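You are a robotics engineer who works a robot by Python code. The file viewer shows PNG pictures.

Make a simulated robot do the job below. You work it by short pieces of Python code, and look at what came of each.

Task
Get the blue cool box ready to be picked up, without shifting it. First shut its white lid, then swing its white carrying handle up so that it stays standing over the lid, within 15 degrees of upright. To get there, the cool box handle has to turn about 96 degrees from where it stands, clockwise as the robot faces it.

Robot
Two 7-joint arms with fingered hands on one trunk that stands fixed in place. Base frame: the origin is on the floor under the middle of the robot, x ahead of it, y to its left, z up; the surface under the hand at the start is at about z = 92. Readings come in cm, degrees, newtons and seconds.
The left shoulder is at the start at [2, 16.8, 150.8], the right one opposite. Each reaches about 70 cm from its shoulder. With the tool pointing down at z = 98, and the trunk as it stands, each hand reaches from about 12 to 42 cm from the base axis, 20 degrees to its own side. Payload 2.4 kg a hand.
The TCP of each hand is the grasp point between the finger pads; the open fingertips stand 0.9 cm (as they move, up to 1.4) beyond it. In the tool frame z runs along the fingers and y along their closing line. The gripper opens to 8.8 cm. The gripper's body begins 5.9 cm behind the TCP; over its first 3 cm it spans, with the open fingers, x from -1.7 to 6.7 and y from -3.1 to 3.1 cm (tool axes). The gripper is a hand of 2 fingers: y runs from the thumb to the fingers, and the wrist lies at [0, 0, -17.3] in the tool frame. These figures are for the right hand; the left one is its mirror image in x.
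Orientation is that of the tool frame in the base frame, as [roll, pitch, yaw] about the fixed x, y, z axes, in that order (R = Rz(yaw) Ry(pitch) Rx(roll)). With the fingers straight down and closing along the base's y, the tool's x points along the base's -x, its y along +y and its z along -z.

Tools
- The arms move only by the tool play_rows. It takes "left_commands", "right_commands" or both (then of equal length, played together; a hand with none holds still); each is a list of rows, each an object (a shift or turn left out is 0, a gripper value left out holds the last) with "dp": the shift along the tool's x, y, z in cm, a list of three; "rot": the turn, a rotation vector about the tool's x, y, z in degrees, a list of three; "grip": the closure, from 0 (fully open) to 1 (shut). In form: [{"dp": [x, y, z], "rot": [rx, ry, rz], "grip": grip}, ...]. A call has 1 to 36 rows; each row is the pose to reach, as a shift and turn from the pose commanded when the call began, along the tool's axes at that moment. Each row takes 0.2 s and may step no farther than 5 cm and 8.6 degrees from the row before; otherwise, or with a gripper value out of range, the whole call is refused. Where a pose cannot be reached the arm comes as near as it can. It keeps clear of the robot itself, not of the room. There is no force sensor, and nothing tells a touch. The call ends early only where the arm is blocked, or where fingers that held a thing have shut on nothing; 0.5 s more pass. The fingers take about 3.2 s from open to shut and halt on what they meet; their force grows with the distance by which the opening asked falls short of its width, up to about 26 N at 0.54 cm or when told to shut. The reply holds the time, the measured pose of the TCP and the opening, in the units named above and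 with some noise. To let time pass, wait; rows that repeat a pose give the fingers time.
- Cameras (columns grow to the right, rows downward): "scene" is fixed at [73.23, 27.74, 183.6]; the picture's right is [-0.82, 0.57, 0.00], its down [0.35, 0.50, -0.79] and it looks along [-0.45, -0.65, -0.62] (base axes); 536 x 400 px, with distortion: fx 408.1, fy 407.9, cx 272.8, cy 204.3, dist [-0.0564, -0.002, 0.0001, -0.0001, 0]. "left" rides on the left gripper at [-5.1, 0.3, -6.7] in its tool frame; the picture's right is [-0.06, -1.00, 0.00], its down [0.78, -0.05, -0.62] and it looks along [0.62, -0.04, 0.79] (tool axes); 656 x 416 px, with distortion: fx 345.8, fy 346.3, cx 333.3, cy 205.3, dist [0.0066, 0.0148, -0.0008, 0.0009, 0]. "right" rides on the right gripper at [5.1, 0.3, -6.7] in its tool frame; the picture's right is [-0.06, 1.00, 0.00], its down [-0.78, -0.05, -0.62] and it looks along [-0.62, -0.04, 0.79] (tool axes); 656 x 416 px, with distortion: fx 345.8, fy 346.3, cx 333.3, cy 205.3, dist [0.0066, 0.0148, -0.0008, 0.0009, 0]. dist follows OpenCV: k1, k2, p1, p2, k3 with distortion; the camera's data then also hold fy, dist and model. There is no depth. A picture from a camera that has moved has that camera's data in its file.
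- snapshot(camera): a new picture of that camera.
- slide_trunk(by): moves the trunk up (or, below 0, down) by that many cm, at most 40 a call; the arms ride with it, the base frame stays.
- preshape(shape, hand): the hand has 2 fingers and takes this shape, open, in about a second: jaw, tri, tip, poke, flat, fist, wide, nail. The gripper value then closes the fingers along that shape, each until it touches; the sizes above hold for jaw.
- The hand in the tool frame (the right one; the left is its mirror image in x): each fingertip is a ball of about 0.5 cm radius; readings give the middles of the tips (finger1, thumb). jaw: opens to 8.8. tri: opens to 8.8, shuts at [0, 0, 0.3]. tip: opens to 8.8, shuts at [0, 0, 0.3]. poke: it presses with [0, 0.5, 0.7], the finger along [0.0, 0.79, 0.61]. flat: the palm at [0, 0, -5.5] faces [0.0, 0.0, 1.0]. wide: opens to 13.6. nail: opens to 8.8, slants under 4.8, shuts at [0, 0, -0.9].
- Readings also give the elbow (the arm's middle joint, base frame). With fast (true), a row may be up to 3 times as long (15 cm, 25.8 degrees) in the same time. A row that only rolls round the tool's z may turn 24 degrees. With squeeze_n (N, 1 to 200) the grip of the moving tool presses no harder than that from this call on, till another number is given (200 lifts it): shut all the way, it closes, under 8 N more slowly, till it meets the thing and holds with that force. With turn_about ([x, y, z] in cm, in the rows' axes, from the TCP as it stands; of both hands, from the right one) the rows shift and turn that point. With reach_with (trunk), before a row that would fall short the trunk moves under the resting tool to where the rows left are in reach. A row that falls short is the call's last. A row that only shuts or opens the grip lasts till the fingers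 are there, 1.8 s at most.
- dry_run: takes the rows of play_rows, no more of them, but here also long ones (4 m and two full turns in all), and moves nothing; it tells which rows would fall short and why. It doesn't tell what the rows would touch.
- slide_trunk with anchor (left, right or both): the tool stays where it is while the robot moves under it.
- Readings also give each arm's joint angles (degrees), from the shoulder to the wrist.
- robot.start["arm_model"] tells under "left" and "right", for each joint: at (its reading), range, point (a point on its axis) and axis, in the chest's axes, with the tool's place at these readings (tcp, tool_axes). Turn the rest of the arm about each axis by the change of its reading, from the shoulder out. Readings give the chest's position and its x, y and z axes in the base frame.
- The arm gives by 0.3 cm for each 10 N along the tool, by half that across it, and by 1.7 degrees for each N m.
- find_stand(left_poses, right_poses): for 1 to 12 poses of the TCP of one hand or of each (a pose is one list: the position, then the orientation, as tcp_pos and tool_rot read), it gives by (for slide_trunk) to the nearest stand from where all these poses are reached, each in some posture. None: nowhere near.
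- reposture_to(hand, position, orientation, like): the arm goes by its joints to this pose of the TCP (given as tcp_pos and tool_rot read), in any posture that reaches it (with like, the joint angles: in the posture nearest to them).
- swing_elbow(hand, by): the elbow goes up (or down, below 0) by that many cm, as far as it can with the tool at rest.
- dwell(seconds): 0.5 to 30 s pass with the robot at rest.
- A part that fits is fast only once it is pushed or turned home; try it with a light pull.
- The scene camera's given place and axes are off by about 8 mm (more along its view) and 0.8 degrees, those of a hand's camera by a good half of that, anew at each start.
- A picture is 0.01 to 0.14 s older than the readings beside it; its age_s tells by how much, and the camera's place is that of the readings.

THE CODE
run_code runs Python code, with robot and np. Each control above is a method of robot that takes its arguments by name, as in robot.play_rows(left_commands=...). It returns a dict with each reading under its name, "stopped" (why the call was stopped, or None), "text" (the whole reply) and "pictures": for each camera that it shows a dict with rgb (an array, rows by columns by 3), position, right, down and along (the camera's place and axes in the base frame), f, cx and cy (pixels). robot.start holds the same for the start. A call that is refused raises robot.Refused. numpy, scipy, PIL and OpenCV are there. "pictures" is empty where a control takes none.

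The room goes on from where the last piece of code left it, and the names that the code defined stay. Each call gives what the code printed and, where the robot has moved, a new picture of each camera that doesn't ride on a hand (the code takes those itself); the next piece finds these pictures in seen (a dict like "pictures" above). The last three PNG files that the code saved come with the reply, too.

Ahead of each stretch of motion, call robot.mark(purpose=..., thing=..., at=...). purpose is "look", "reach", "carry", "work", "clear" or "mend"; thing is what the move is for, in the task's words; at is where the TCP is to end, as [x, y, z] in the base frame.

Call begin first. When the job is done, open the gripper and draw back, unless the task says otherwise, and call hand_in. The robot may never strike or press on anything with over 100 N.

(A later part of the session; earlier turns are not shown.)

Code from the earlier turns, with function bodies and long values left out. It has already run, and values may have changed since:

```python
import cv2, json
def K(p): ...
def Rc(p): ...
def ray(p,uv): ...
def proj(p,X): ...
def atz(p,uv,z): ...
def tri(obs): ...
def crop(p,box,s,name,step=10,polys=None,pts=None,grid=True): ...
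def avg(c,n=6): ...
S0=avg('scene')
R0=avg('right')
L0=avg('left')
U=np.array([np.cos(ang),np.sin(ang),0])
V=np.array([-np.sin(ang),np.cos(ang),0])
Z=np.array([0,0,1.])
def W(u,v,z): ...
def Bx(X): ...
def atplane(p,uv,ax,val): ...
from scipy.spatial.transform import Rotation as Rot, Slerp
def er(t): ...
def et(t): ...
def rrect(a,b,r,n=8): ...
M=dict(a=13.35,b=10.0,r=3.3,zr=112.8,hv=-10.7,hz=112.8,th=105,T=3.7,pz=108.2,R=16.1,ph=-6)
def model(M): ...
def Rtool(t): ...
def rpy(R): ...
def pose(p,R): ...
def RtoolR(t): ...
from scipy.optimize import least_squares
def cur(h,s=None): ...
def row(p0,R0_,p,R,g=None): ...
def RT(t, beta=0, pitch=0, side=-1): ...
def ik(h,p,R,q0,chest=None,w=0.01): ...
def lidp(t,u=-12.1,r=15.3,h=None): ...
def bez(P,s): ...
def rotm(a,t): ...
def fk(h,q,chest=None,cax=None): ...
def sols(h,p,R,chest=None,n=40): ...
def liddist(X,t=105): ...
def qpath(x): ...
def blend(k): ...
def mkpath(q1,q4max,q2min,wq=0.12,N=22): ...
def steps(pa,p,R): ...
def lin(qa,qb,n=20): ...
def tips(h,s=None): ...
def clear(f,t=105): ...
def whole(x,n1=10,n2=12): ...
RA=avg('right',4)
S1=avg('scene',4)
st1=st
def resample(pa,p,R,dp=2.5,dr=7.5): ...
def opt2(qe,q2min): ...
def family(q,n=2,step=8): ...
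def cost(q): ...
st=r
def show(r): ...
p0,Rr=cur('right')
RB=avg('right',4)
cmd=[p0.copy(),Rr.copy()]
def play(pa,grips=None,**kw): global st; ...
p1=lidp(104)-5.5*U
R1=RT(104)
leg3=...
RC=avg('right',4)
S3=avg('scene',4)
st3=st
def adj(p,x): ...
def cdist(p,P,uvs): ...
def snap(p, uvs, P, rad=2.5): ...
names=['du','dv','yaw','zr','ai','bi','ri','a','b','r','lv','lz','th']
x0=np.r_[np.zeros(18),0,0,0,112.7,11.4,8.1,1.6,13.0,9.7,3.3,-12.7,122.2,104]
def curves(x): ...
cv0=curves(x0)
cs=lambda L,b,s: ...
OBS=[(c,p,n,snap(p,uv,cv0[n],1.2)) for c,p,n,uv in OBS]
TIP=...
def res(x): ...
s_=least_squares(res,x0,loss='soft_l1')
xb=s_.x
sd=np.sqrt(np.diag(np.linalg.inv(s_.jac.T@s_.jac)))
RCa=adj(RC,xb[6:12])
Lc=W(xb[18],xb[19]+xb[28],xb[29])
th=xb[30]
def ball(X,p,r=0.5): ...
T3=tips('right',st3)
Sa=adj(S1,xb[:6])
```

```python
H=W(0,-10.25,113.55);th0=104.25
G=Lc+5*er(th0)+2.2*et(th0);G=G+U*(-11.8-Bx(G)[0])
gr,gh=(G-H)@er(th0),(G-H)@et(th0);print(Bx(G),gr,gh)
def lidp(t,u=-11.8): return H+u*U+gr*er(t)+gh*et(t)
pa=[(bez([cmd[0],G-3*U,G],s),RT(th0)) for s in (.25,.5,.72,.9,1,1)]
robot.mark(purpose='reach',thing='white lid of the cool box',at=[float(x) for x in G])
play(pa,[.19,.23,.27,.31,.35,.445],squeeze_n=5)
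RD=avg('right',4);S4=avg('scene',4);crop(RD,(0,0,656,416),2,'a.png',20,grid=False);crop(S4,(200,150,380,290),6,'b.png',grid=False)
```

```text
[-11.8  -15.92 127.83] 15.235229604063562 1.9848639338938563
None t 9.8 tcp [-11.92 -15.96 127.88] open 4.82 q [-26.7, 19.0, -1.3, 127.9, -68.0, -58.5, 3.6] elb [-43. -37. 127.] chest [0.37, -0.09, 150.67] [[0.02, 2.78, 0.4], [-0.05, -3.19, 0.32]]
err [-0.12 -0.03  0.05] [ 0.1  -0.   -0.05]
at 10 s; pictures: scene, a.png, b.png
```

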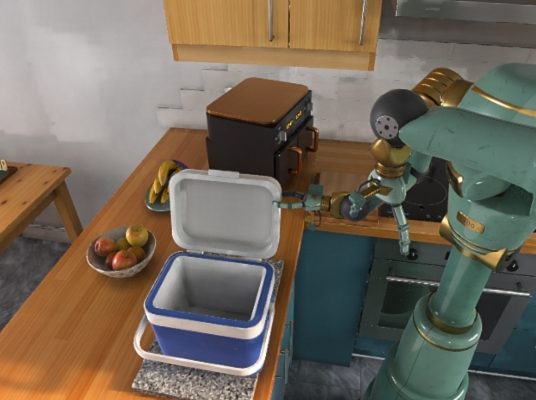

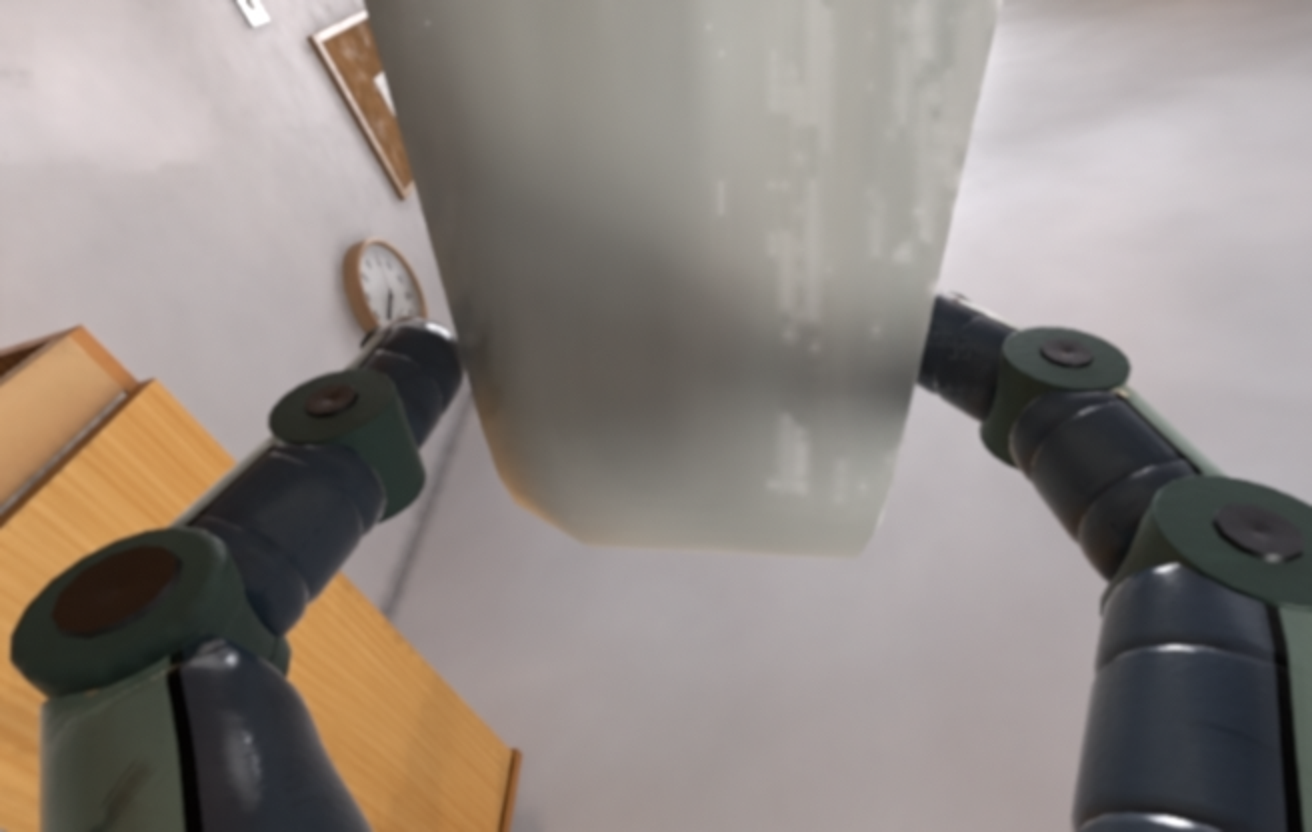

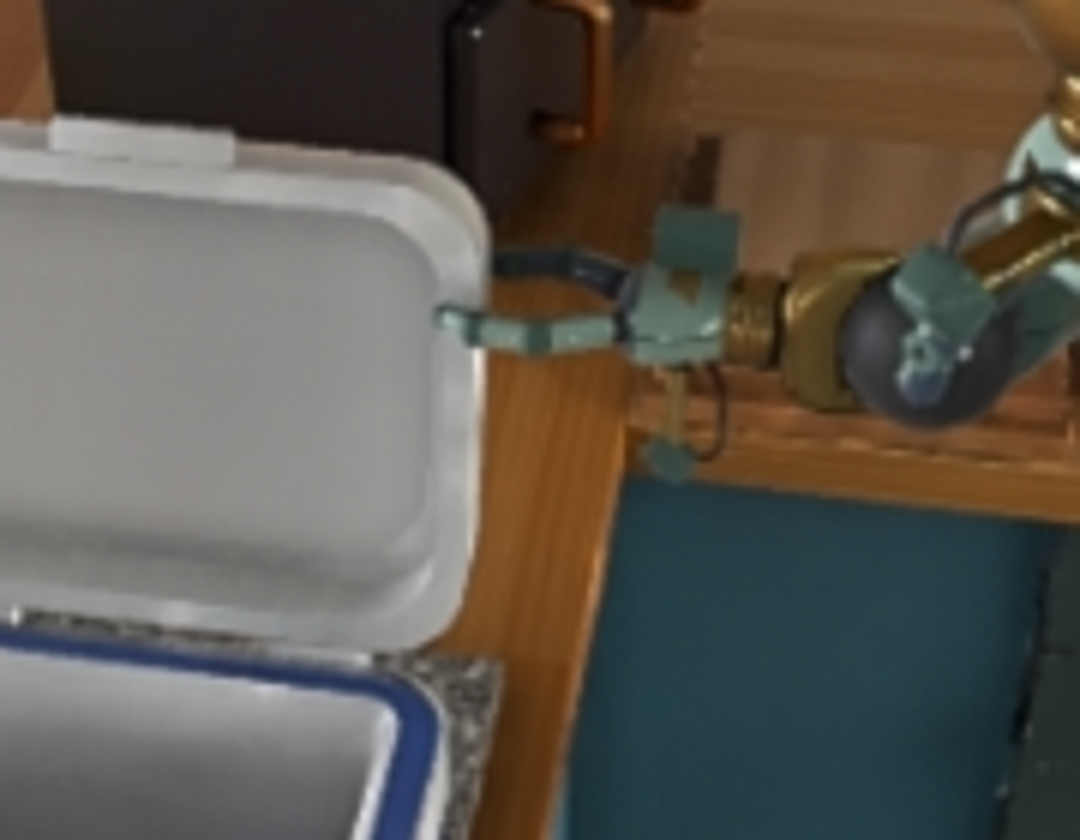

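```python
def ease(a,b,n,k=0.22):
    s=np.linspace(0,1,401);v=np.minimum(1,np.minimum(s,1-s)/k+0.15);c=np.r_[0,np.cumsum(v[1:])];c/=c[-1]
    return a+(b-a)*np.interp(np.linspace(0,1,n+1)[1:],s,c)
pa=[(lidp(t),RT(t)) for t in ease(th0,12,19)]
tx=robot.dry_run(right_commands=[row(*cmd,p,R) for p,R in pa])['text'];print(tx,steps(pa,*cmd))
if tx.startswith('every'):
    robot.mark(purpose='work',thing='white lid of the cool box',at=[float(x) for x in lidp(12)])
    play(pa)
    RE=avg('right',4);S5=avg('scene',4);st5=st
    crop(adj(RE,xb[6:12]),(0,0,656,416),2,'a.png',20,grid=True);crop(adj(S5,xb[:6]),(120,200,340,400),5,'b.png',grid=False,polys=[(curves(xb)['inner'],(255,0,0,255))])
```

```text
every row is in reach
right fingertips at the last pose, as now bent (base frame): [[45.1, -19.0, 115.9], [44.2, -19.7, 121.7]] (np.float64(1.5), np.float64(5.8))
None t 14.1 tcp [-11.82   4.24 118.54] open 5.0 q [12.3, 4.1, -29.8, 73.2, -83.0, -73.0, -69.7] elb [-37. -19. 125.] chest [0.51, -0.03, 150.65] [[0.0, 3.0, 0.36], [0.0, -2.96, 0.34]]
err [-0.02  0.   -0.12] [ 0.04  0.2  -0.2 ]
at 14 s; pictures: scene, a.png, b.png
```

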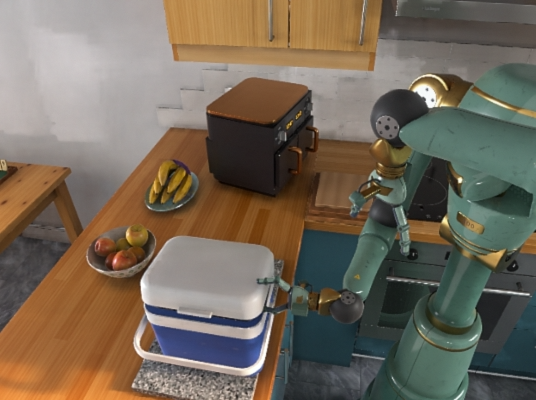

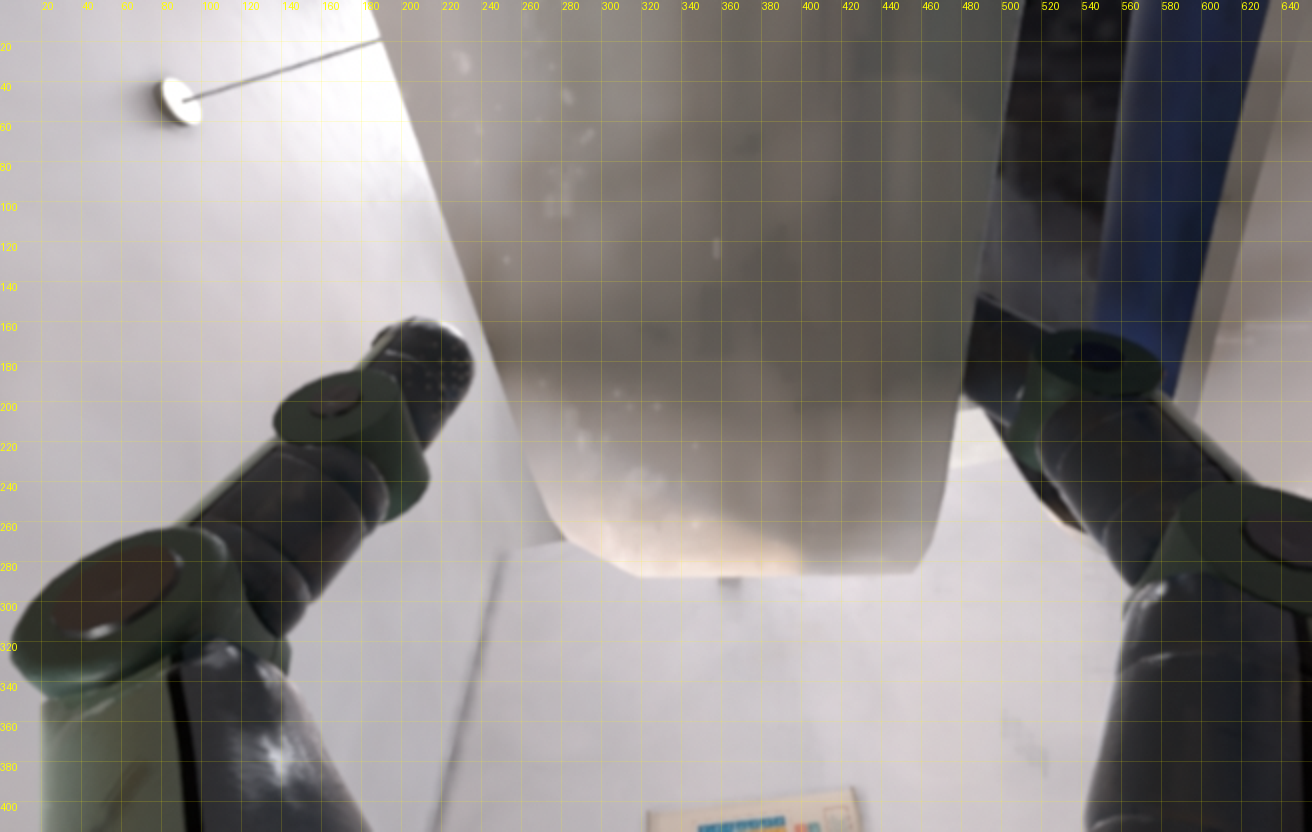

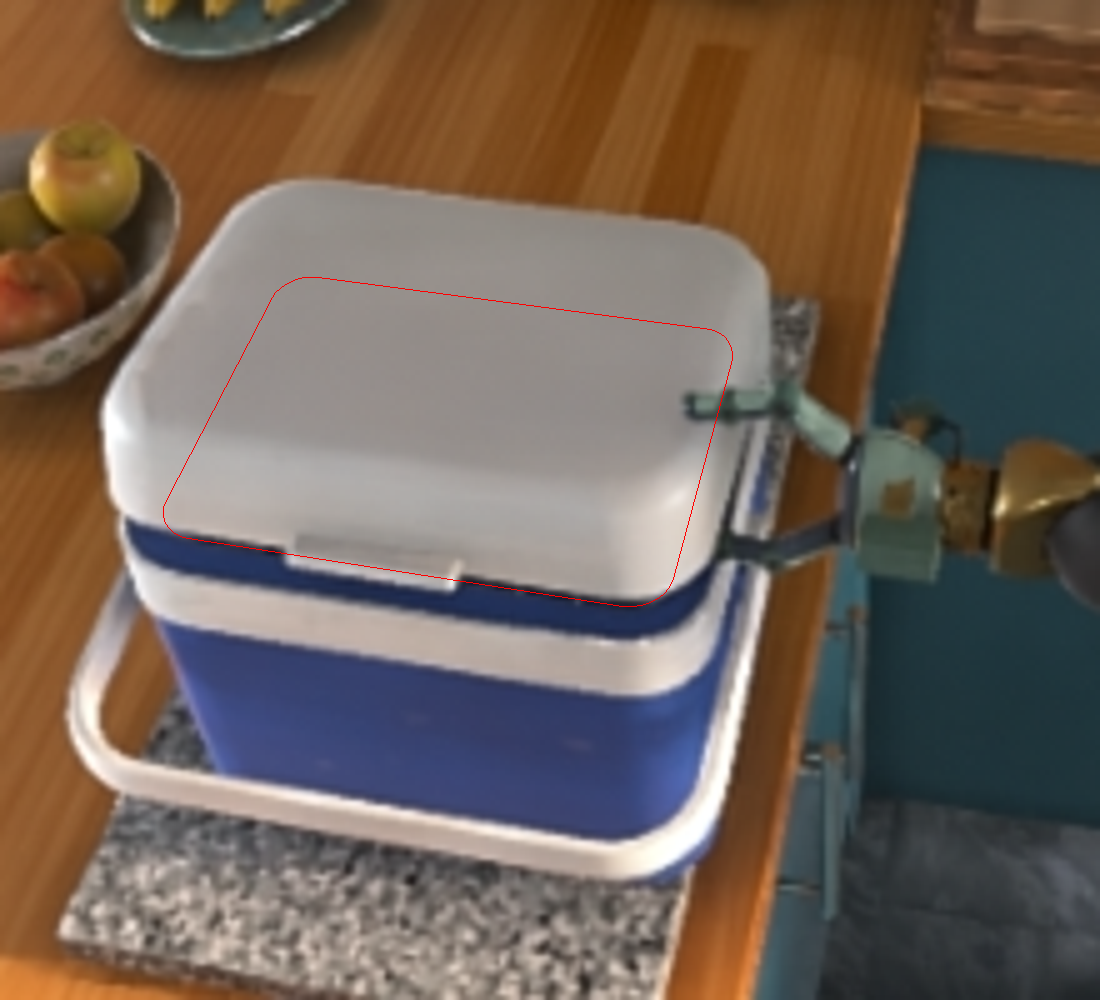

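```python
REa=adj(RE,xb[6:12]);Sa=adj(S0,xb[:6]);R0a=adj(R0,xb[6:12])
print('blue top',[atplane(REa,uv,0,-11.2) for uv in [(565,5),(548,150)]])
print('blue foot',[atplane(REa,uv,0,-12.5) for uv in [(634,5),(588,190)]])
print('band edge',[atplane(REa,uv,0,-12.9) for uv in [(648,20),(601,200)]])
print('lid edge',[atplane(REa,uv,0,-12.9) for uv in [(511,5),(481,195)]])
print('tips',[Bx(x) for x in tips('right')])
print('pivot',atplane(Sa,(271.5,307),1,0),atplane(R0a,(464,49),1,0))
for z in [106,107,108,109]:
    print(z,'S top',atplane(Sa,(200,360.5),2,z),'S bot',atplane(Sa,(200,367.5),2,z),'R out',atplane(R0a,(450,168),2,z),'S far',atplane(Sa,(138,325),2,z),'S near',atplane(Sa,(269,338),2,z),'R near',atplane(R0a,(490,73),2,z))
def shift(a,b,box):
    g=lambda p:cv2.cvtColor(p['rgb'][box[1]:box[3],box[0]:box[2]],cv2.COLOR_RGB2GRAY).astype(np.float32)
    w=np.eye(2,3,dtype=np.float32);cc,w=cv2.findTransformECC(g(a),g(b),w,cv2.MOTION_TRANSLATION);return w[:,2],round(cc,3)
print(shift(S0,S5,(125,325,185,370)),shift(S0,S5,(225,332,272,385)))
```

```text
blue top [array([-11.2 ,   2.27, 113.78]), array([-11.2 ,   5.28, 113.76])]
blue foot [array([-12.5 ,   2.17, 113.52]), array([-12.5 ,   5.55, 113.57])]
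band edge [array([-12.9 ,   2.29, 113.57]), array([-12.9 ,   5.5 , 113.56])]
lid edge [array([-12.9 ,   1.57, 115.36]), array([-12.9 ,   4.76, 115.78])]
tips [array([-11.45,   4.86, 115.6 ]), array([-11.48,   3.64, 121.44])]
pivot [-13.44  -0.   109.11] [-13.56   0.   109.06]
106 S top [ -0.76  14.02 106.  ] S bot [ -1.27  15.56 106.  ] R out [  1.04  17.65 106.  ] S far [ 15.97   8.09 106.  ] S near [-13.97   6.02 106.  ] R near [-14.36   7.6  106.  ]
107 S top [ -1.07  14.58 107.  ] S bot [ -1.57  16.1  107.  ] R out [  0.84  16.94 107.  ] S far [ 15.44   8.73 107.  ] S near [-14.11   6.68 107.  ] R near [-14.3    7.06 107.  ]
108 S top [ -1.38  15.14 108.  ] S bot [ -1.88  16.65 108.  ] R out [  0.64  16.24 108.  ] S far [ 14.92   9.37 108.  ] S near [-14.25   7.35 108.  ] R near [-14.24   6.53 108.  ]
109 S top [ -1.69  15.7  109.  ] S bot [ -2.18  17.19 109.  ] R out [  0.44  15.53 109.  ] S far [ 14.39  10.01 109.  ] S near [-14.39   8.02 109.  ] R near [-14.17   5.99 109.  ]
(array([-0.01, -0.01], dtype=float32), 1.0) (array([-0.03,  0.  ], dtype=float32), 0.998)
at 14 s; pictures: none, as the robot has not moved
```

```python
pa=[(lidp(t,u),RT(t)) for t,u in [(10.8,-12.15),(9.5,-12.5),(8.6,-12.85),(8.2,-13.2),(8.0,-13.55),(8.0,-13.95),(8,-14.6),(8,-15.6),(8,-16.5)]]
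robot.mark(purpose='clear',thing='white lid of the cool box',at=[float(x) for x in pa[-1][0]])
play(pa)
RF=avg('right',4);S6=avg('scene',4);st6=st
crop(adj(RF,xb[6:12]),(0,0,656,416),2,'a.png',20,grid=True);crop(adj(S6,xb[:6]),(120,200,340,400),5,'b.png',grid=False)
print(shift(S0,S6,(125,325,185,370)),shift(S0,S6,(225,332,272,385)))
```

```text
None t 16.9 tcp [-16.51   4.55 117.68] open 4.82 q [8.3, 1.2, -33.2, 74.9, -86.6, -77.4, -72.8] elb [-40. -19. 124.] chest [0.51, -0.0, 150.66] [[0.02, 2.89, 0.31], [0.0, -2.96, 0.34]]
err [-0.01 -0.02  0.04] [ 0.21  0.1  -0.  ]
(array([-0.02, -0.03], dtype=float32), 0.999) (array([ 0.04, -0.07], dtype=float32), 0.989)
at 17 s; pictures: scene, a.png, b.png
```

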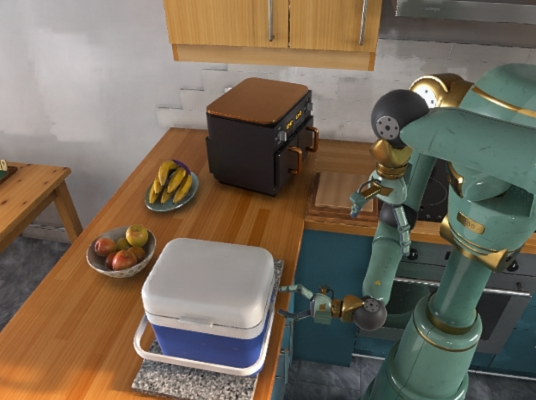

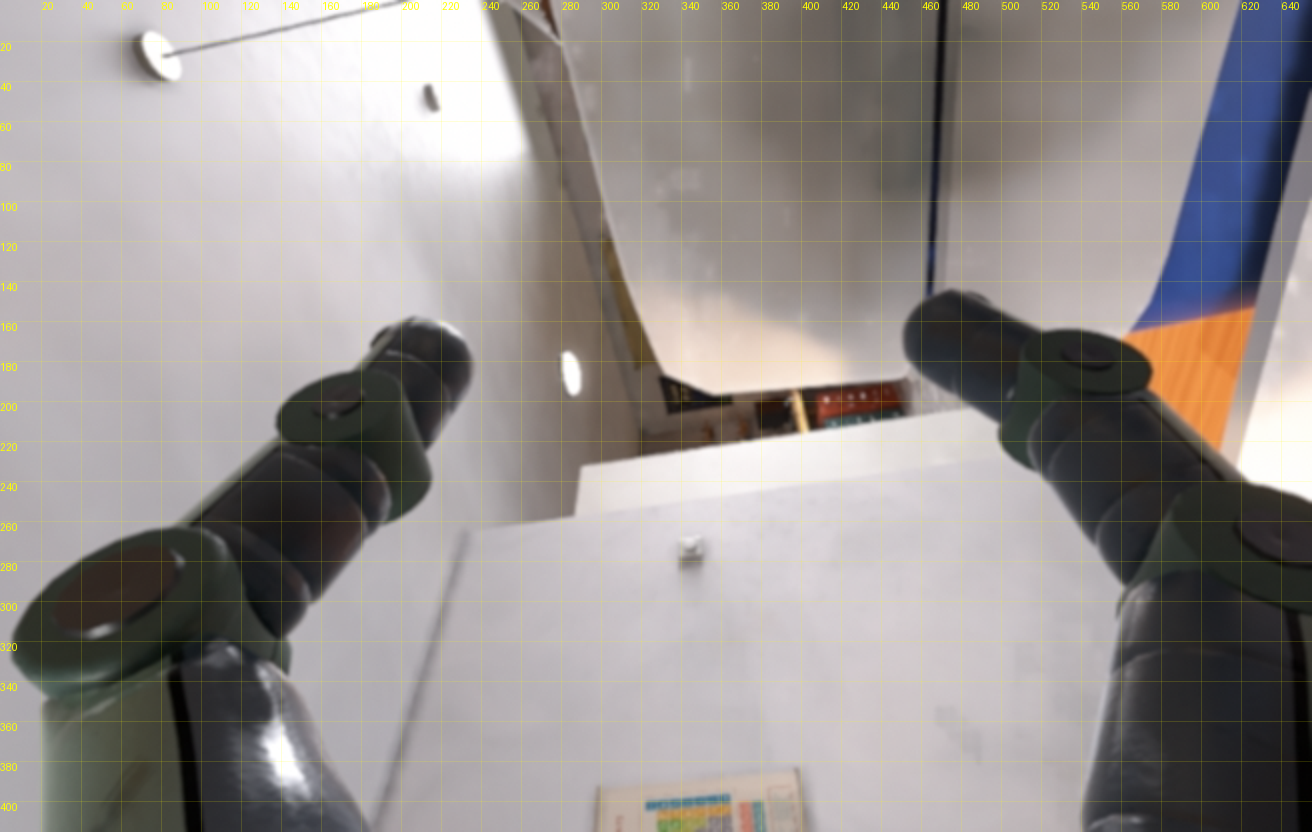

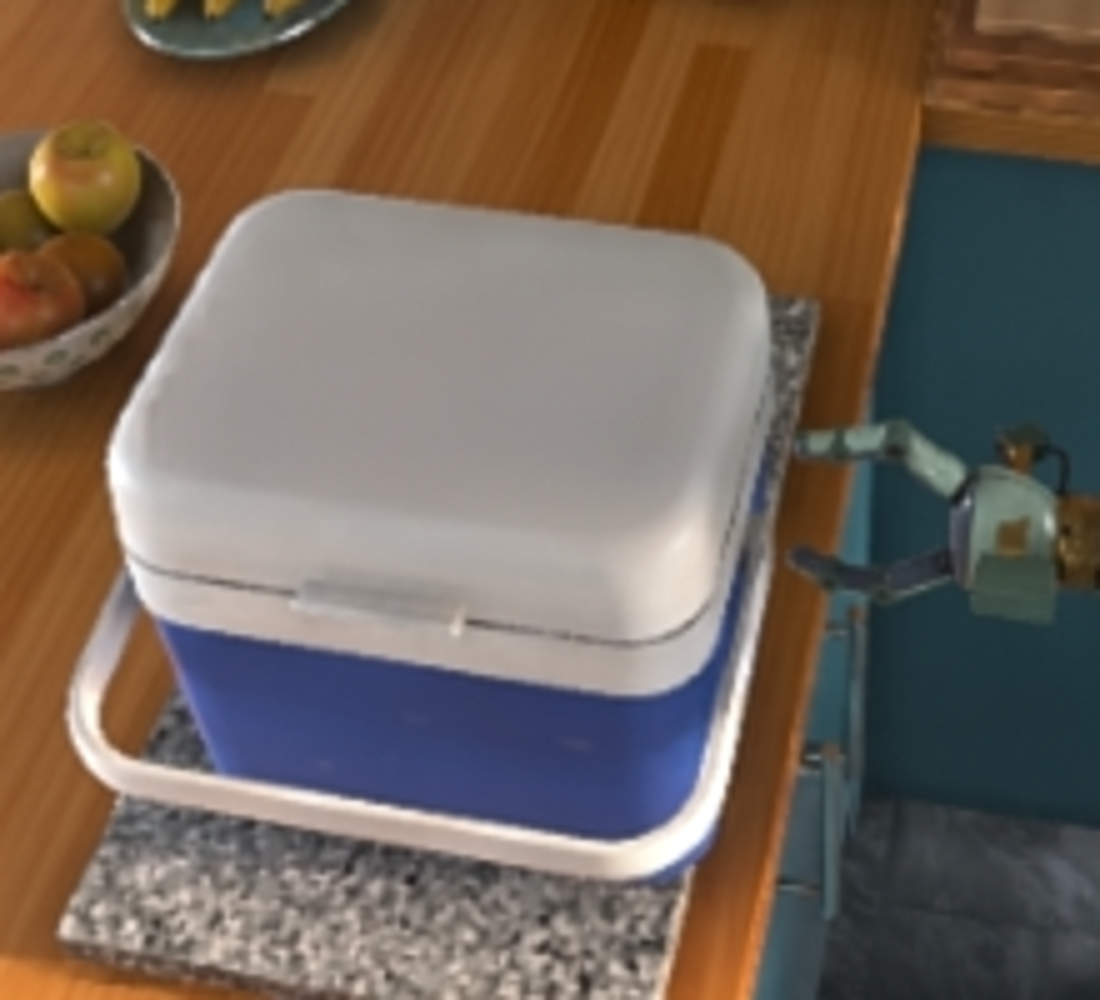

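```python
RFa=adj(RF,xb[6:12]);g=RF['rgb'].astype(float).mean(2)
for y in (8,40,80,120):
    seg=g[y-2:y+3,450:490].mean(0);k=seg.argmin();l=(seg[k]+seg[k-6])/2;r_=(seg[k]+seg[k+6])/2
    a=np.interp(-l,-seg[k-5:k+1],np.arange(k-5,k+1))+450;b=np.interp(r_,seg[k:k+6],np.arange(k,k+6))+450
    print(y,atplane(RFa,(a,y),0,-12.9),atplane(RFa,(b,y),0,-12.9))
print('arm top inner edge',[atplane(RFa,uv,0,uu) for uv in [(654,48),(611,220)] for uu in (-13.4,-13.8)])
Pv=W(0.28,0,109.1)
def hmodel(ph,A=14.6,R=16.2,rc=4.2,th=0.8,w=0.95):
    out=[]
    for d,col in [(0,(255,0,255,255)),(th,(0,255,0,255))]:
        hp=[(A-d,0)]+rrect(A-d,R-d,rc-d)[:16]+[(-A+d,0)]
        for h in (-w,w): out.append(([Pv+u*U+r*er(ph)+h*et(ph) for u,r in hp],col))
    return out
crop(adj(S6,xb[:6]),(125,290,285,385),8,'a.png',grid=False,polys=hmodel(-6));crop(R0a,(370,30,520,210),6,'b.png',grid=False,polys=hmodel(-6))
def hp(t,u=-13.2,r=14.4): return W(u,0,109.1)+r*er(t)
ch=np.array(st['chest position'])-[0,0,10];q=np.array(st['right_joint angles'])
for t in (-6,10,30,50,70,90):
    q,e=ik('right',hp(t),RT(t,20),q,ch,w=0.003);print(t,q.round(0),round(e,2),Bx(fk('right',q,ch)[2][3]).round(0))
```

```text
8 [-12.9    2.57 113.79] [-12.9    2.6  113.68]
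40 [-12.9    3.33 113.79] [-12.9    3.36 113.68]
80 [-12.9    4.41 113.79] [-12.9    4.43 113.69]
120 [-12.9    5.65 113.81] [-12.9    5.67 113.7 ]
arm top inner edge [array([-13.4 ,   4.4 , 109.34]), array([-13.8 ,   4.23, 109.65]), array([-13.4 ,  10.39, 108.72]), array([-13.8 ,   9.98, 109.06])]
-6 [ 22.   1. -37.  59. -82. -57. -81.] 0.0 [-36. -14. 117.]
10 [ 21.   2. -37.  67. -84. -59. -70.] 0.0 [-35. -15. 116.]
30 [ 19.   5. -35.  78. -86. -61. -57.] 0.0 [-35. -17. 116.]
50 [ 15.   8. -34.  88. -89. -64. -42.] 0.0 [-35. -19. 115.]
70 [ 11.  11. -31.  97. -91. -68. -26.] 0.0 [-35. -21. 115.]
90 [  6.  14. -28. 105. -92. -73.  -8.] 0.0 [-36. -24. 115.]
at 17 s; pictures: a.png, b.png
```

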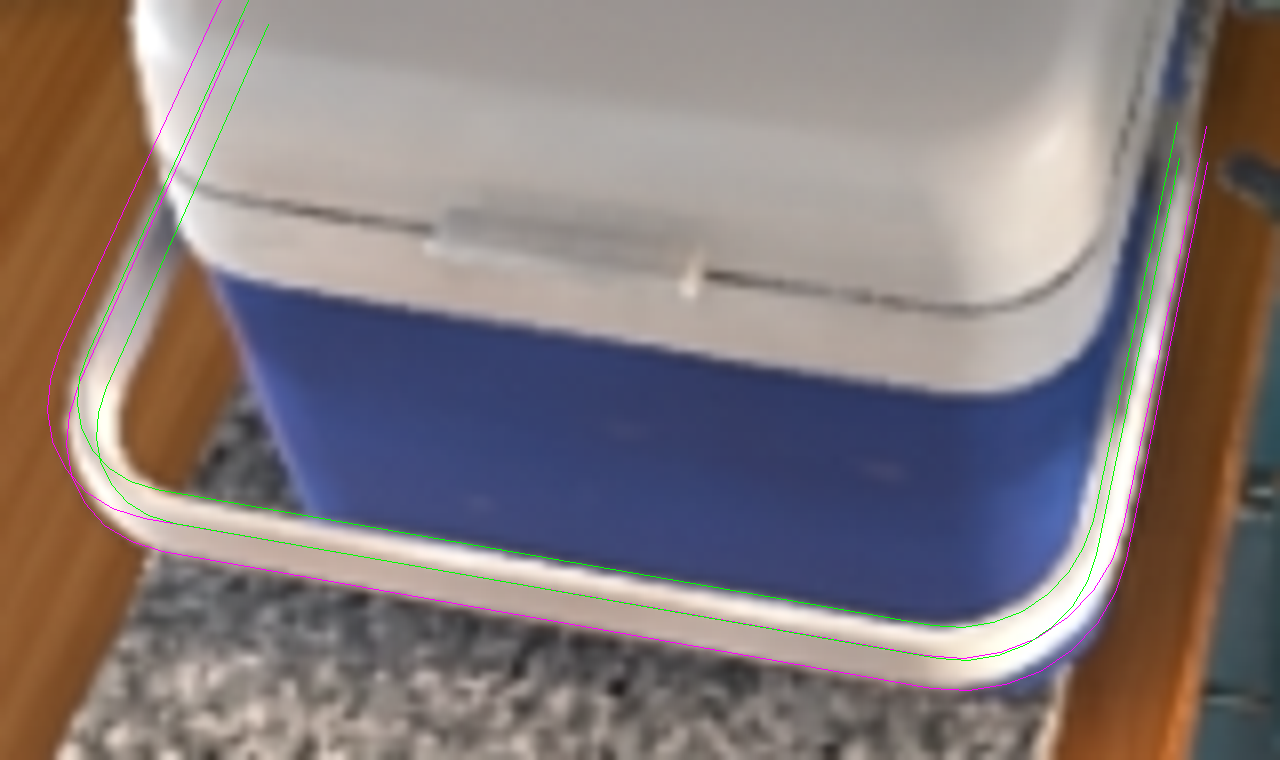

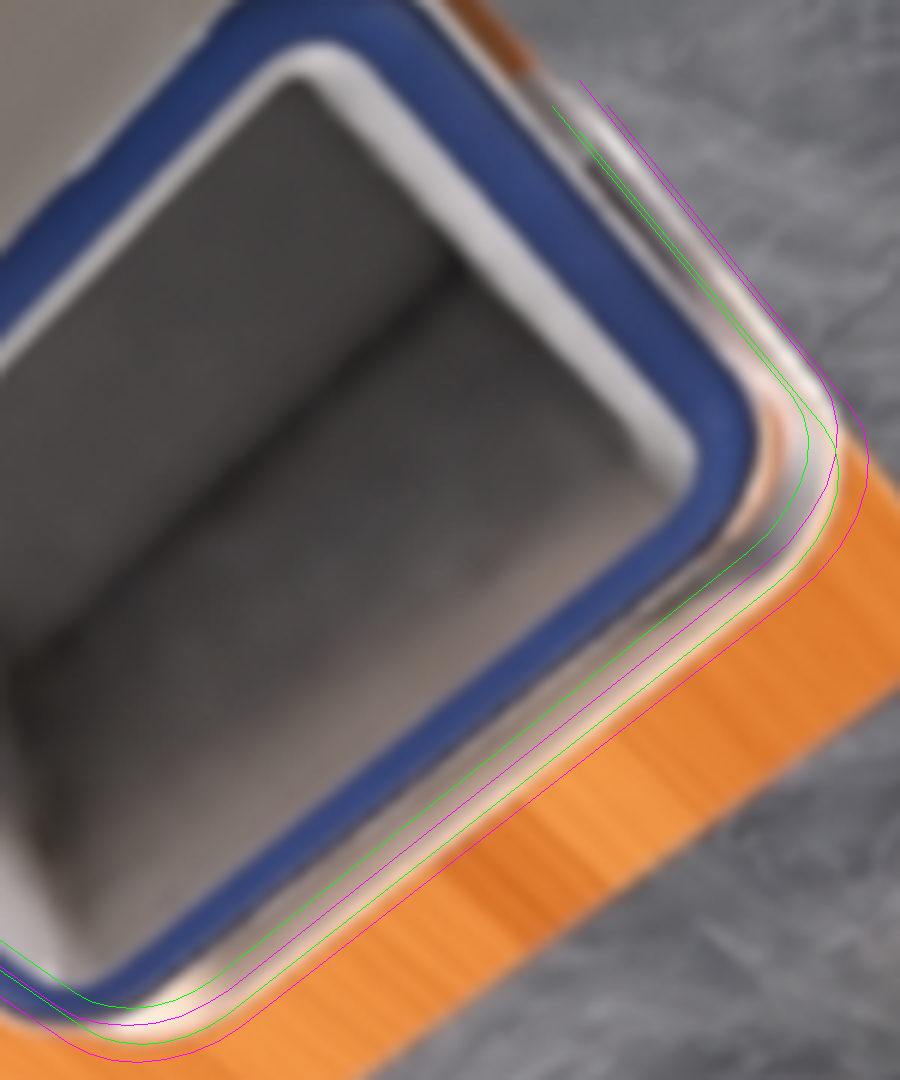

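```python
def hp(t,u=-13.0,r=14.3): return W(u,0,108.9)+r*er(t)
Rh=RT(-6,20);pre=hp(-6)-4.3*Rh[:,2];print(Bx(pre))
sl=Slerp([0,1],Rot.from_matrix([cmd[1],Rh]))
pa=[(cmd[0]+s*(pre+10*Z-cmd[0]),sl(min(s,1)).as_matrix()) for s in ease(0,1,5)]
tx=robot.dry_run(right_commands=[row(*cmd,p,R) for p,R in pa])['text'];print(tx,steps(pa,*cmd))
if tx.startswith('every'):
    robot.mark(purpose='reach',thing='white carrying handle of the cool box',at=[float(x) for x in hp(-6)])
    play(pa)
    st=robot.slide_trunk(by=-10);show(st);print(st['left_tcp_pos'],st['chest axes'])
    cmd[:]=cur('right');print(Rot.from_matrix(Rh.T@cmd[1]).as_rotvec(degrees=True))
    RG=avg('right',4);S7=avg('scene',4);st7=st;Pv=W(0.28,0,108.9)
    crop(adj(RG,xb[6:12]),(0,0,656,416),2,'a.png',20,polys=[(P[1:-1]+[P[-2]*.8+P[-1]*.2],c) for P,c in hmodel(-6,14.35,16.0)]);crop(adj(S7,xb[:6]),(160,240,360,400),6,'b.png',grid=False)
```

```text
[-17.04  12.76 107.56]
every row is in reach
right fingertips at the last pose, as now bent (base frame): [[46.9, -9.7, 114.6], [47.3, -9.3, 120.5]] (np.float64(2.0), np.float64(5.8))
None t 18.4 tcp [-17.1   12.68 117.49] open 4.82 q [15.0, 1.5, -39.2, 68.9, -83.1, -61.7, -85.2] elb [-38. -17. 125.] chest [0.53, 0.02, 150.66] [[0.02, 2.89, 0.31], [0.0, -2.96, 0.34]]
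err [-0.06 -0.08 -0.07] [ 0.24  0.21 -0.36]
None t 20.1 tcp [-17.17  12.69 107.64] open 4.82 q [15.2, 1.7, -39.6, 69.2, -82.7, -62.2, -85.2] elb [-37. -17. 115.] chest [0.7, 0.01, 140.85] [[0.02, 2.89, 0.31], [0.0, -2.96, 0.34]]
[35.87, 0.16, 134.83] [[1.0, 0.0, -0.0098], [0.0, 1.0, -0.0001], [0.0098, 0.0001, 1.0]]
[ 0.24  0.21 -0.26]
at 20 s; pictures: scene, a.png, b.png
```

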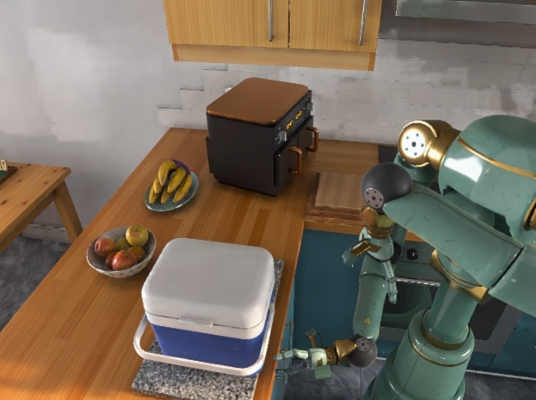

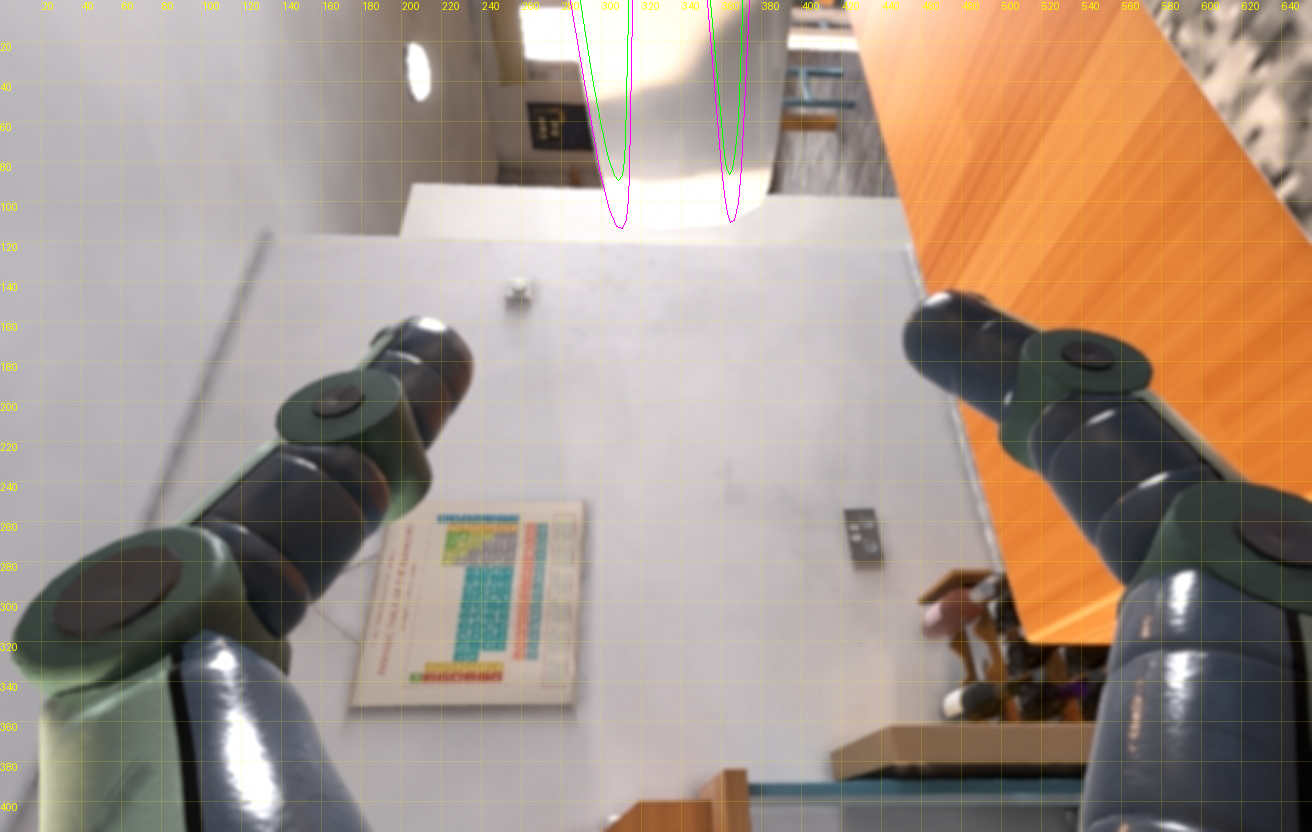

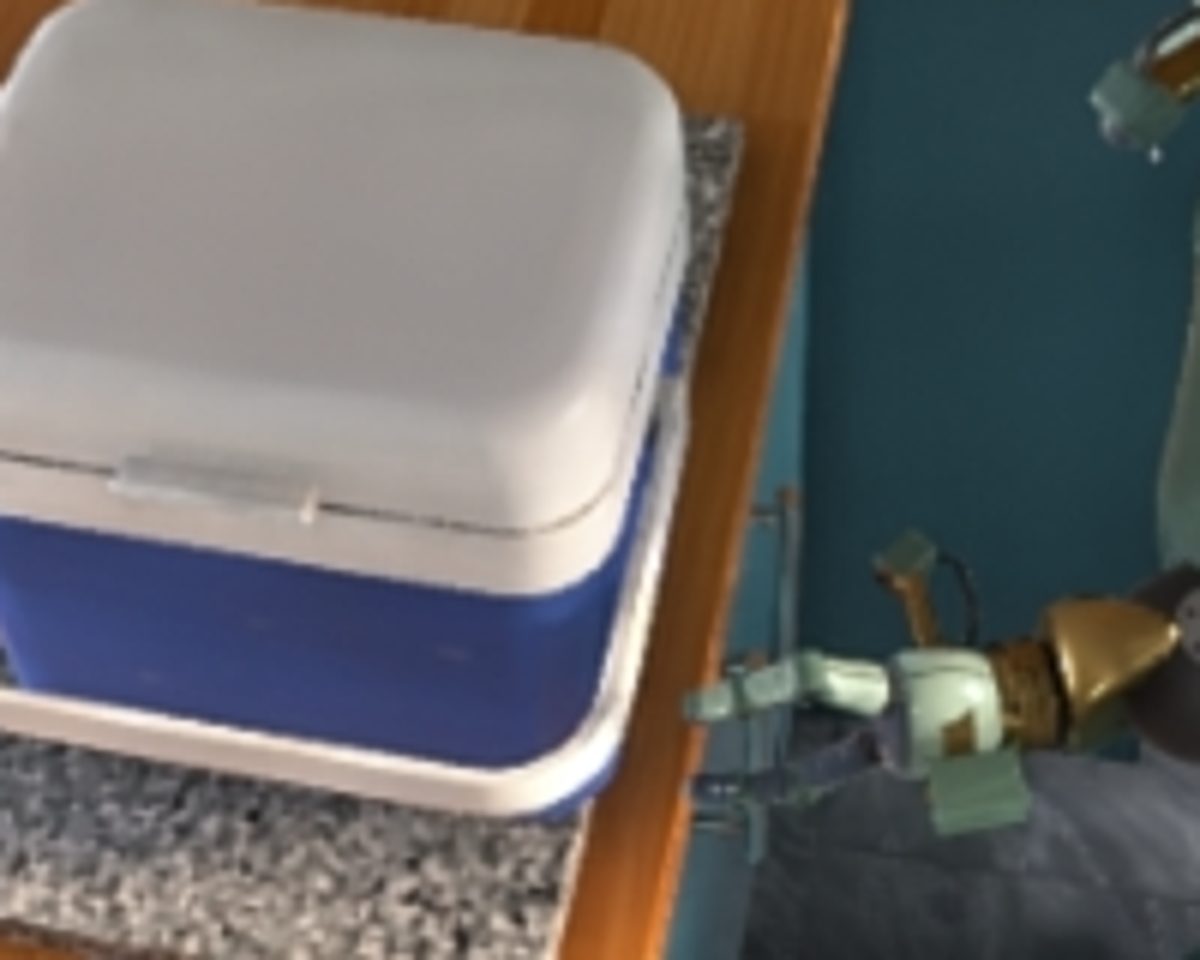

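```python
def hp(t,u=-12.15,r=14.65): return W(u,0,108.65)+r*er(t)
G=hp(-6);sl=Slerp([0,1],Rot.from_matrix([cmd[1],Rh]))
pa=[(cmd[0]+s*(G-cmd[0]),sl(s).as_matrix()) for s in (.2,.45,.7,.9,1,1)]
arc2=[(hp(t),RT(t,20)) for t in ease(-6,90,20)]
tx=robot.dry_run(right_commands=[row(*cmd,p,R) for p,R in pa+arc2])['text'];print(tx)
if tx.startswith('every'):
    robot.mark(purpose='reach',thing='white carrying handle of the cool box',at=[float(x) for x in G])
    play(pa,[.48,.52,.56,.60,.64,.72],squeeze_n=6)
    RH=avg('right',4);S8=avg('scene',4);st8=st
    crop(RH,(0,0,656,416),2,'a.png',20,grid=False);crop(S8,(200,290,340,400),8,'b.png',grid=False)
    print(shift(S6,S8,(140,235,260,345)),shift(S6,S8,(125,325,185,370)))
```

```text
every row is in reach
right fingertips at the last pose, as now bent (base frame): [[43.6, -20.1, 123.2], [39.4, -24.3, 123.2]]
None t 22.1 tcp [-12.06  14.67 107.04] open 2.46 q [24.9, 0.8, -38.2, 54.4, -81.8, -57.2, -77.9] elb [-35. -14. 118.] chest [0.73, 0.02, 140.84] [[-0.04, 1.49, 0.26], [-0.04, -1.89, 0.26]]
err [ 0.09  0.1  -0.08] [-0.16  0.19  0.34]
(array([-0.  ,  0.08], dtype=float32), 0.99) (array([-0.  , -0.01], dtype=float32), 0.999)
at 22 s; pictures: scene, a.png, b.png
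```

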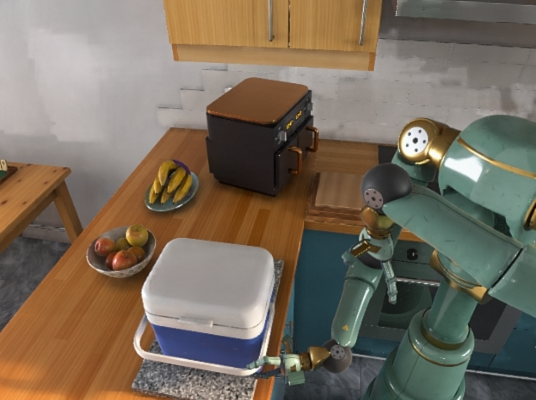

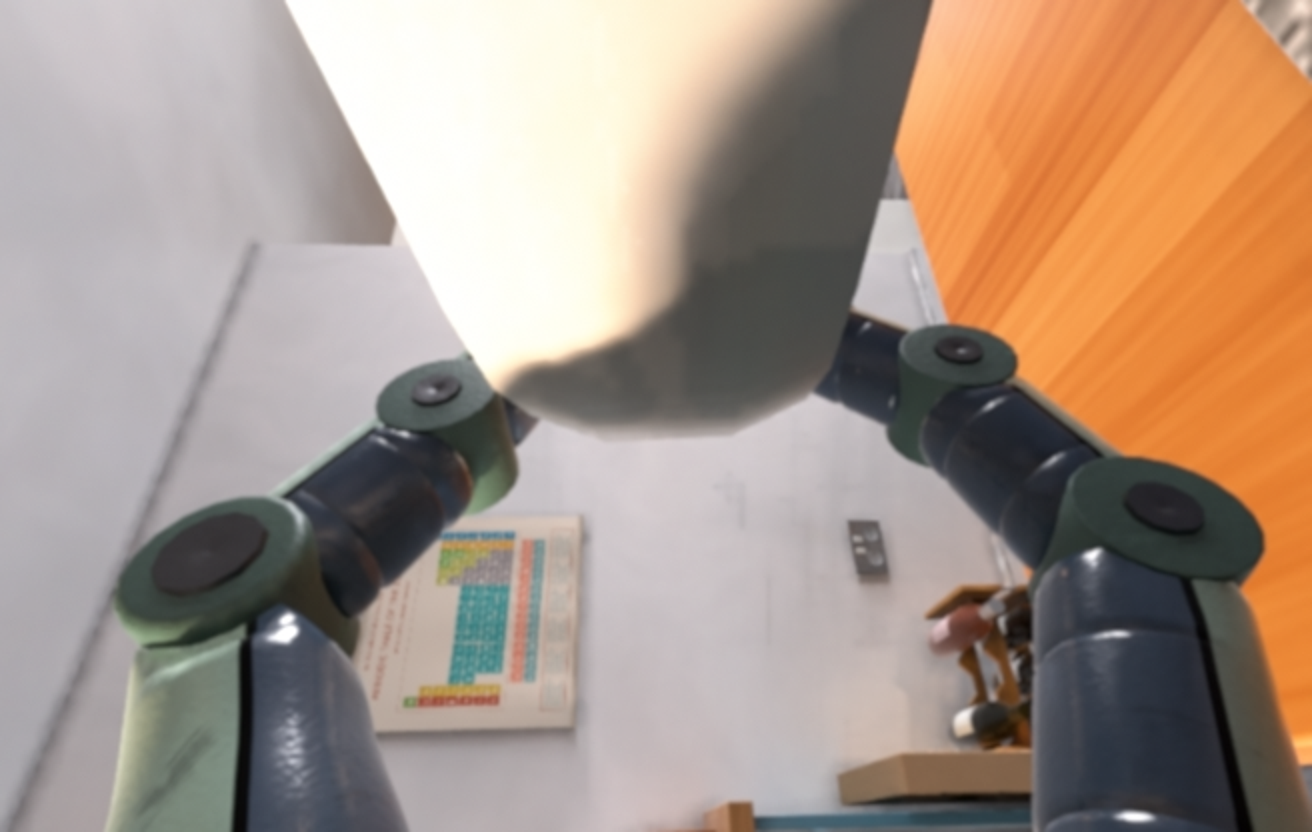

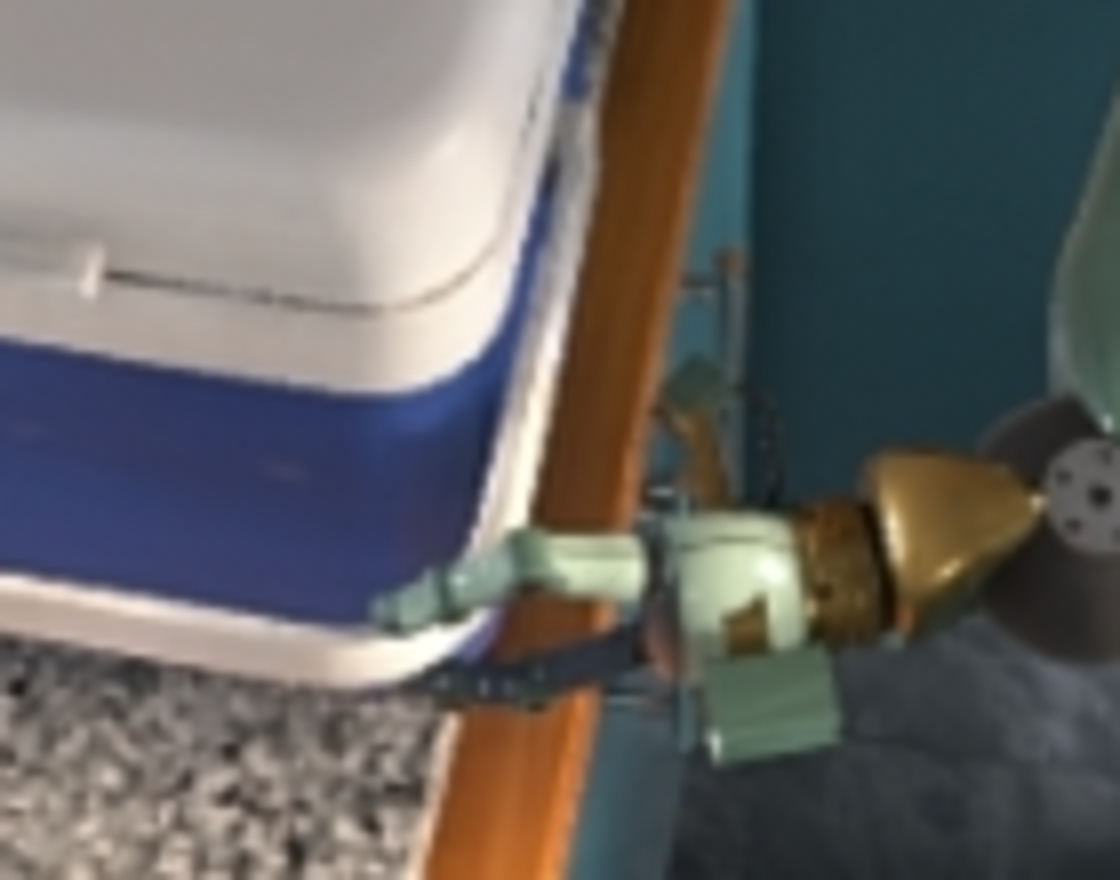

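```python
robot.mark(purpose='work',thing='white carrying handle of the cool box',at=[float(x) for x in hp(90)])
play([(hp(t),RT(t,20)) for t in ease(-6,36,9)])
RI=avg('right',4);S9=avg('scene',4)
crop(RI,(0,0,656,416),2,'a.png',20,grid=False);crop(S9,(120,220,340,400),5,'b.png',grid=False)
print(shift(S6,S9,(155,232,280,275)),shift(S6,S9,(150,330,175,350)))
```

```text
None t 24.4 tcp [-11.94  11.78 117.02] open 2.35 q [19.3, 7.0, -35.7, 79.0, -86.4, -62.2, -50.1] elb [-34. -17. 116.] chest [0.73, 0.05, 140.91] [[0.01, 1.69, 0.47], [-0.04, -1.89, 0.26]]
err [ 0.21 -0.07 -0.24] [-0.15 -0.13  0.11]
(array([ 0.13, -0.02], dtype=float32), 0.995) (array([ 0.07, -0.11], dtype=float32), 0.977)
at 24 s; pictures: scene, a.png, b.png
```

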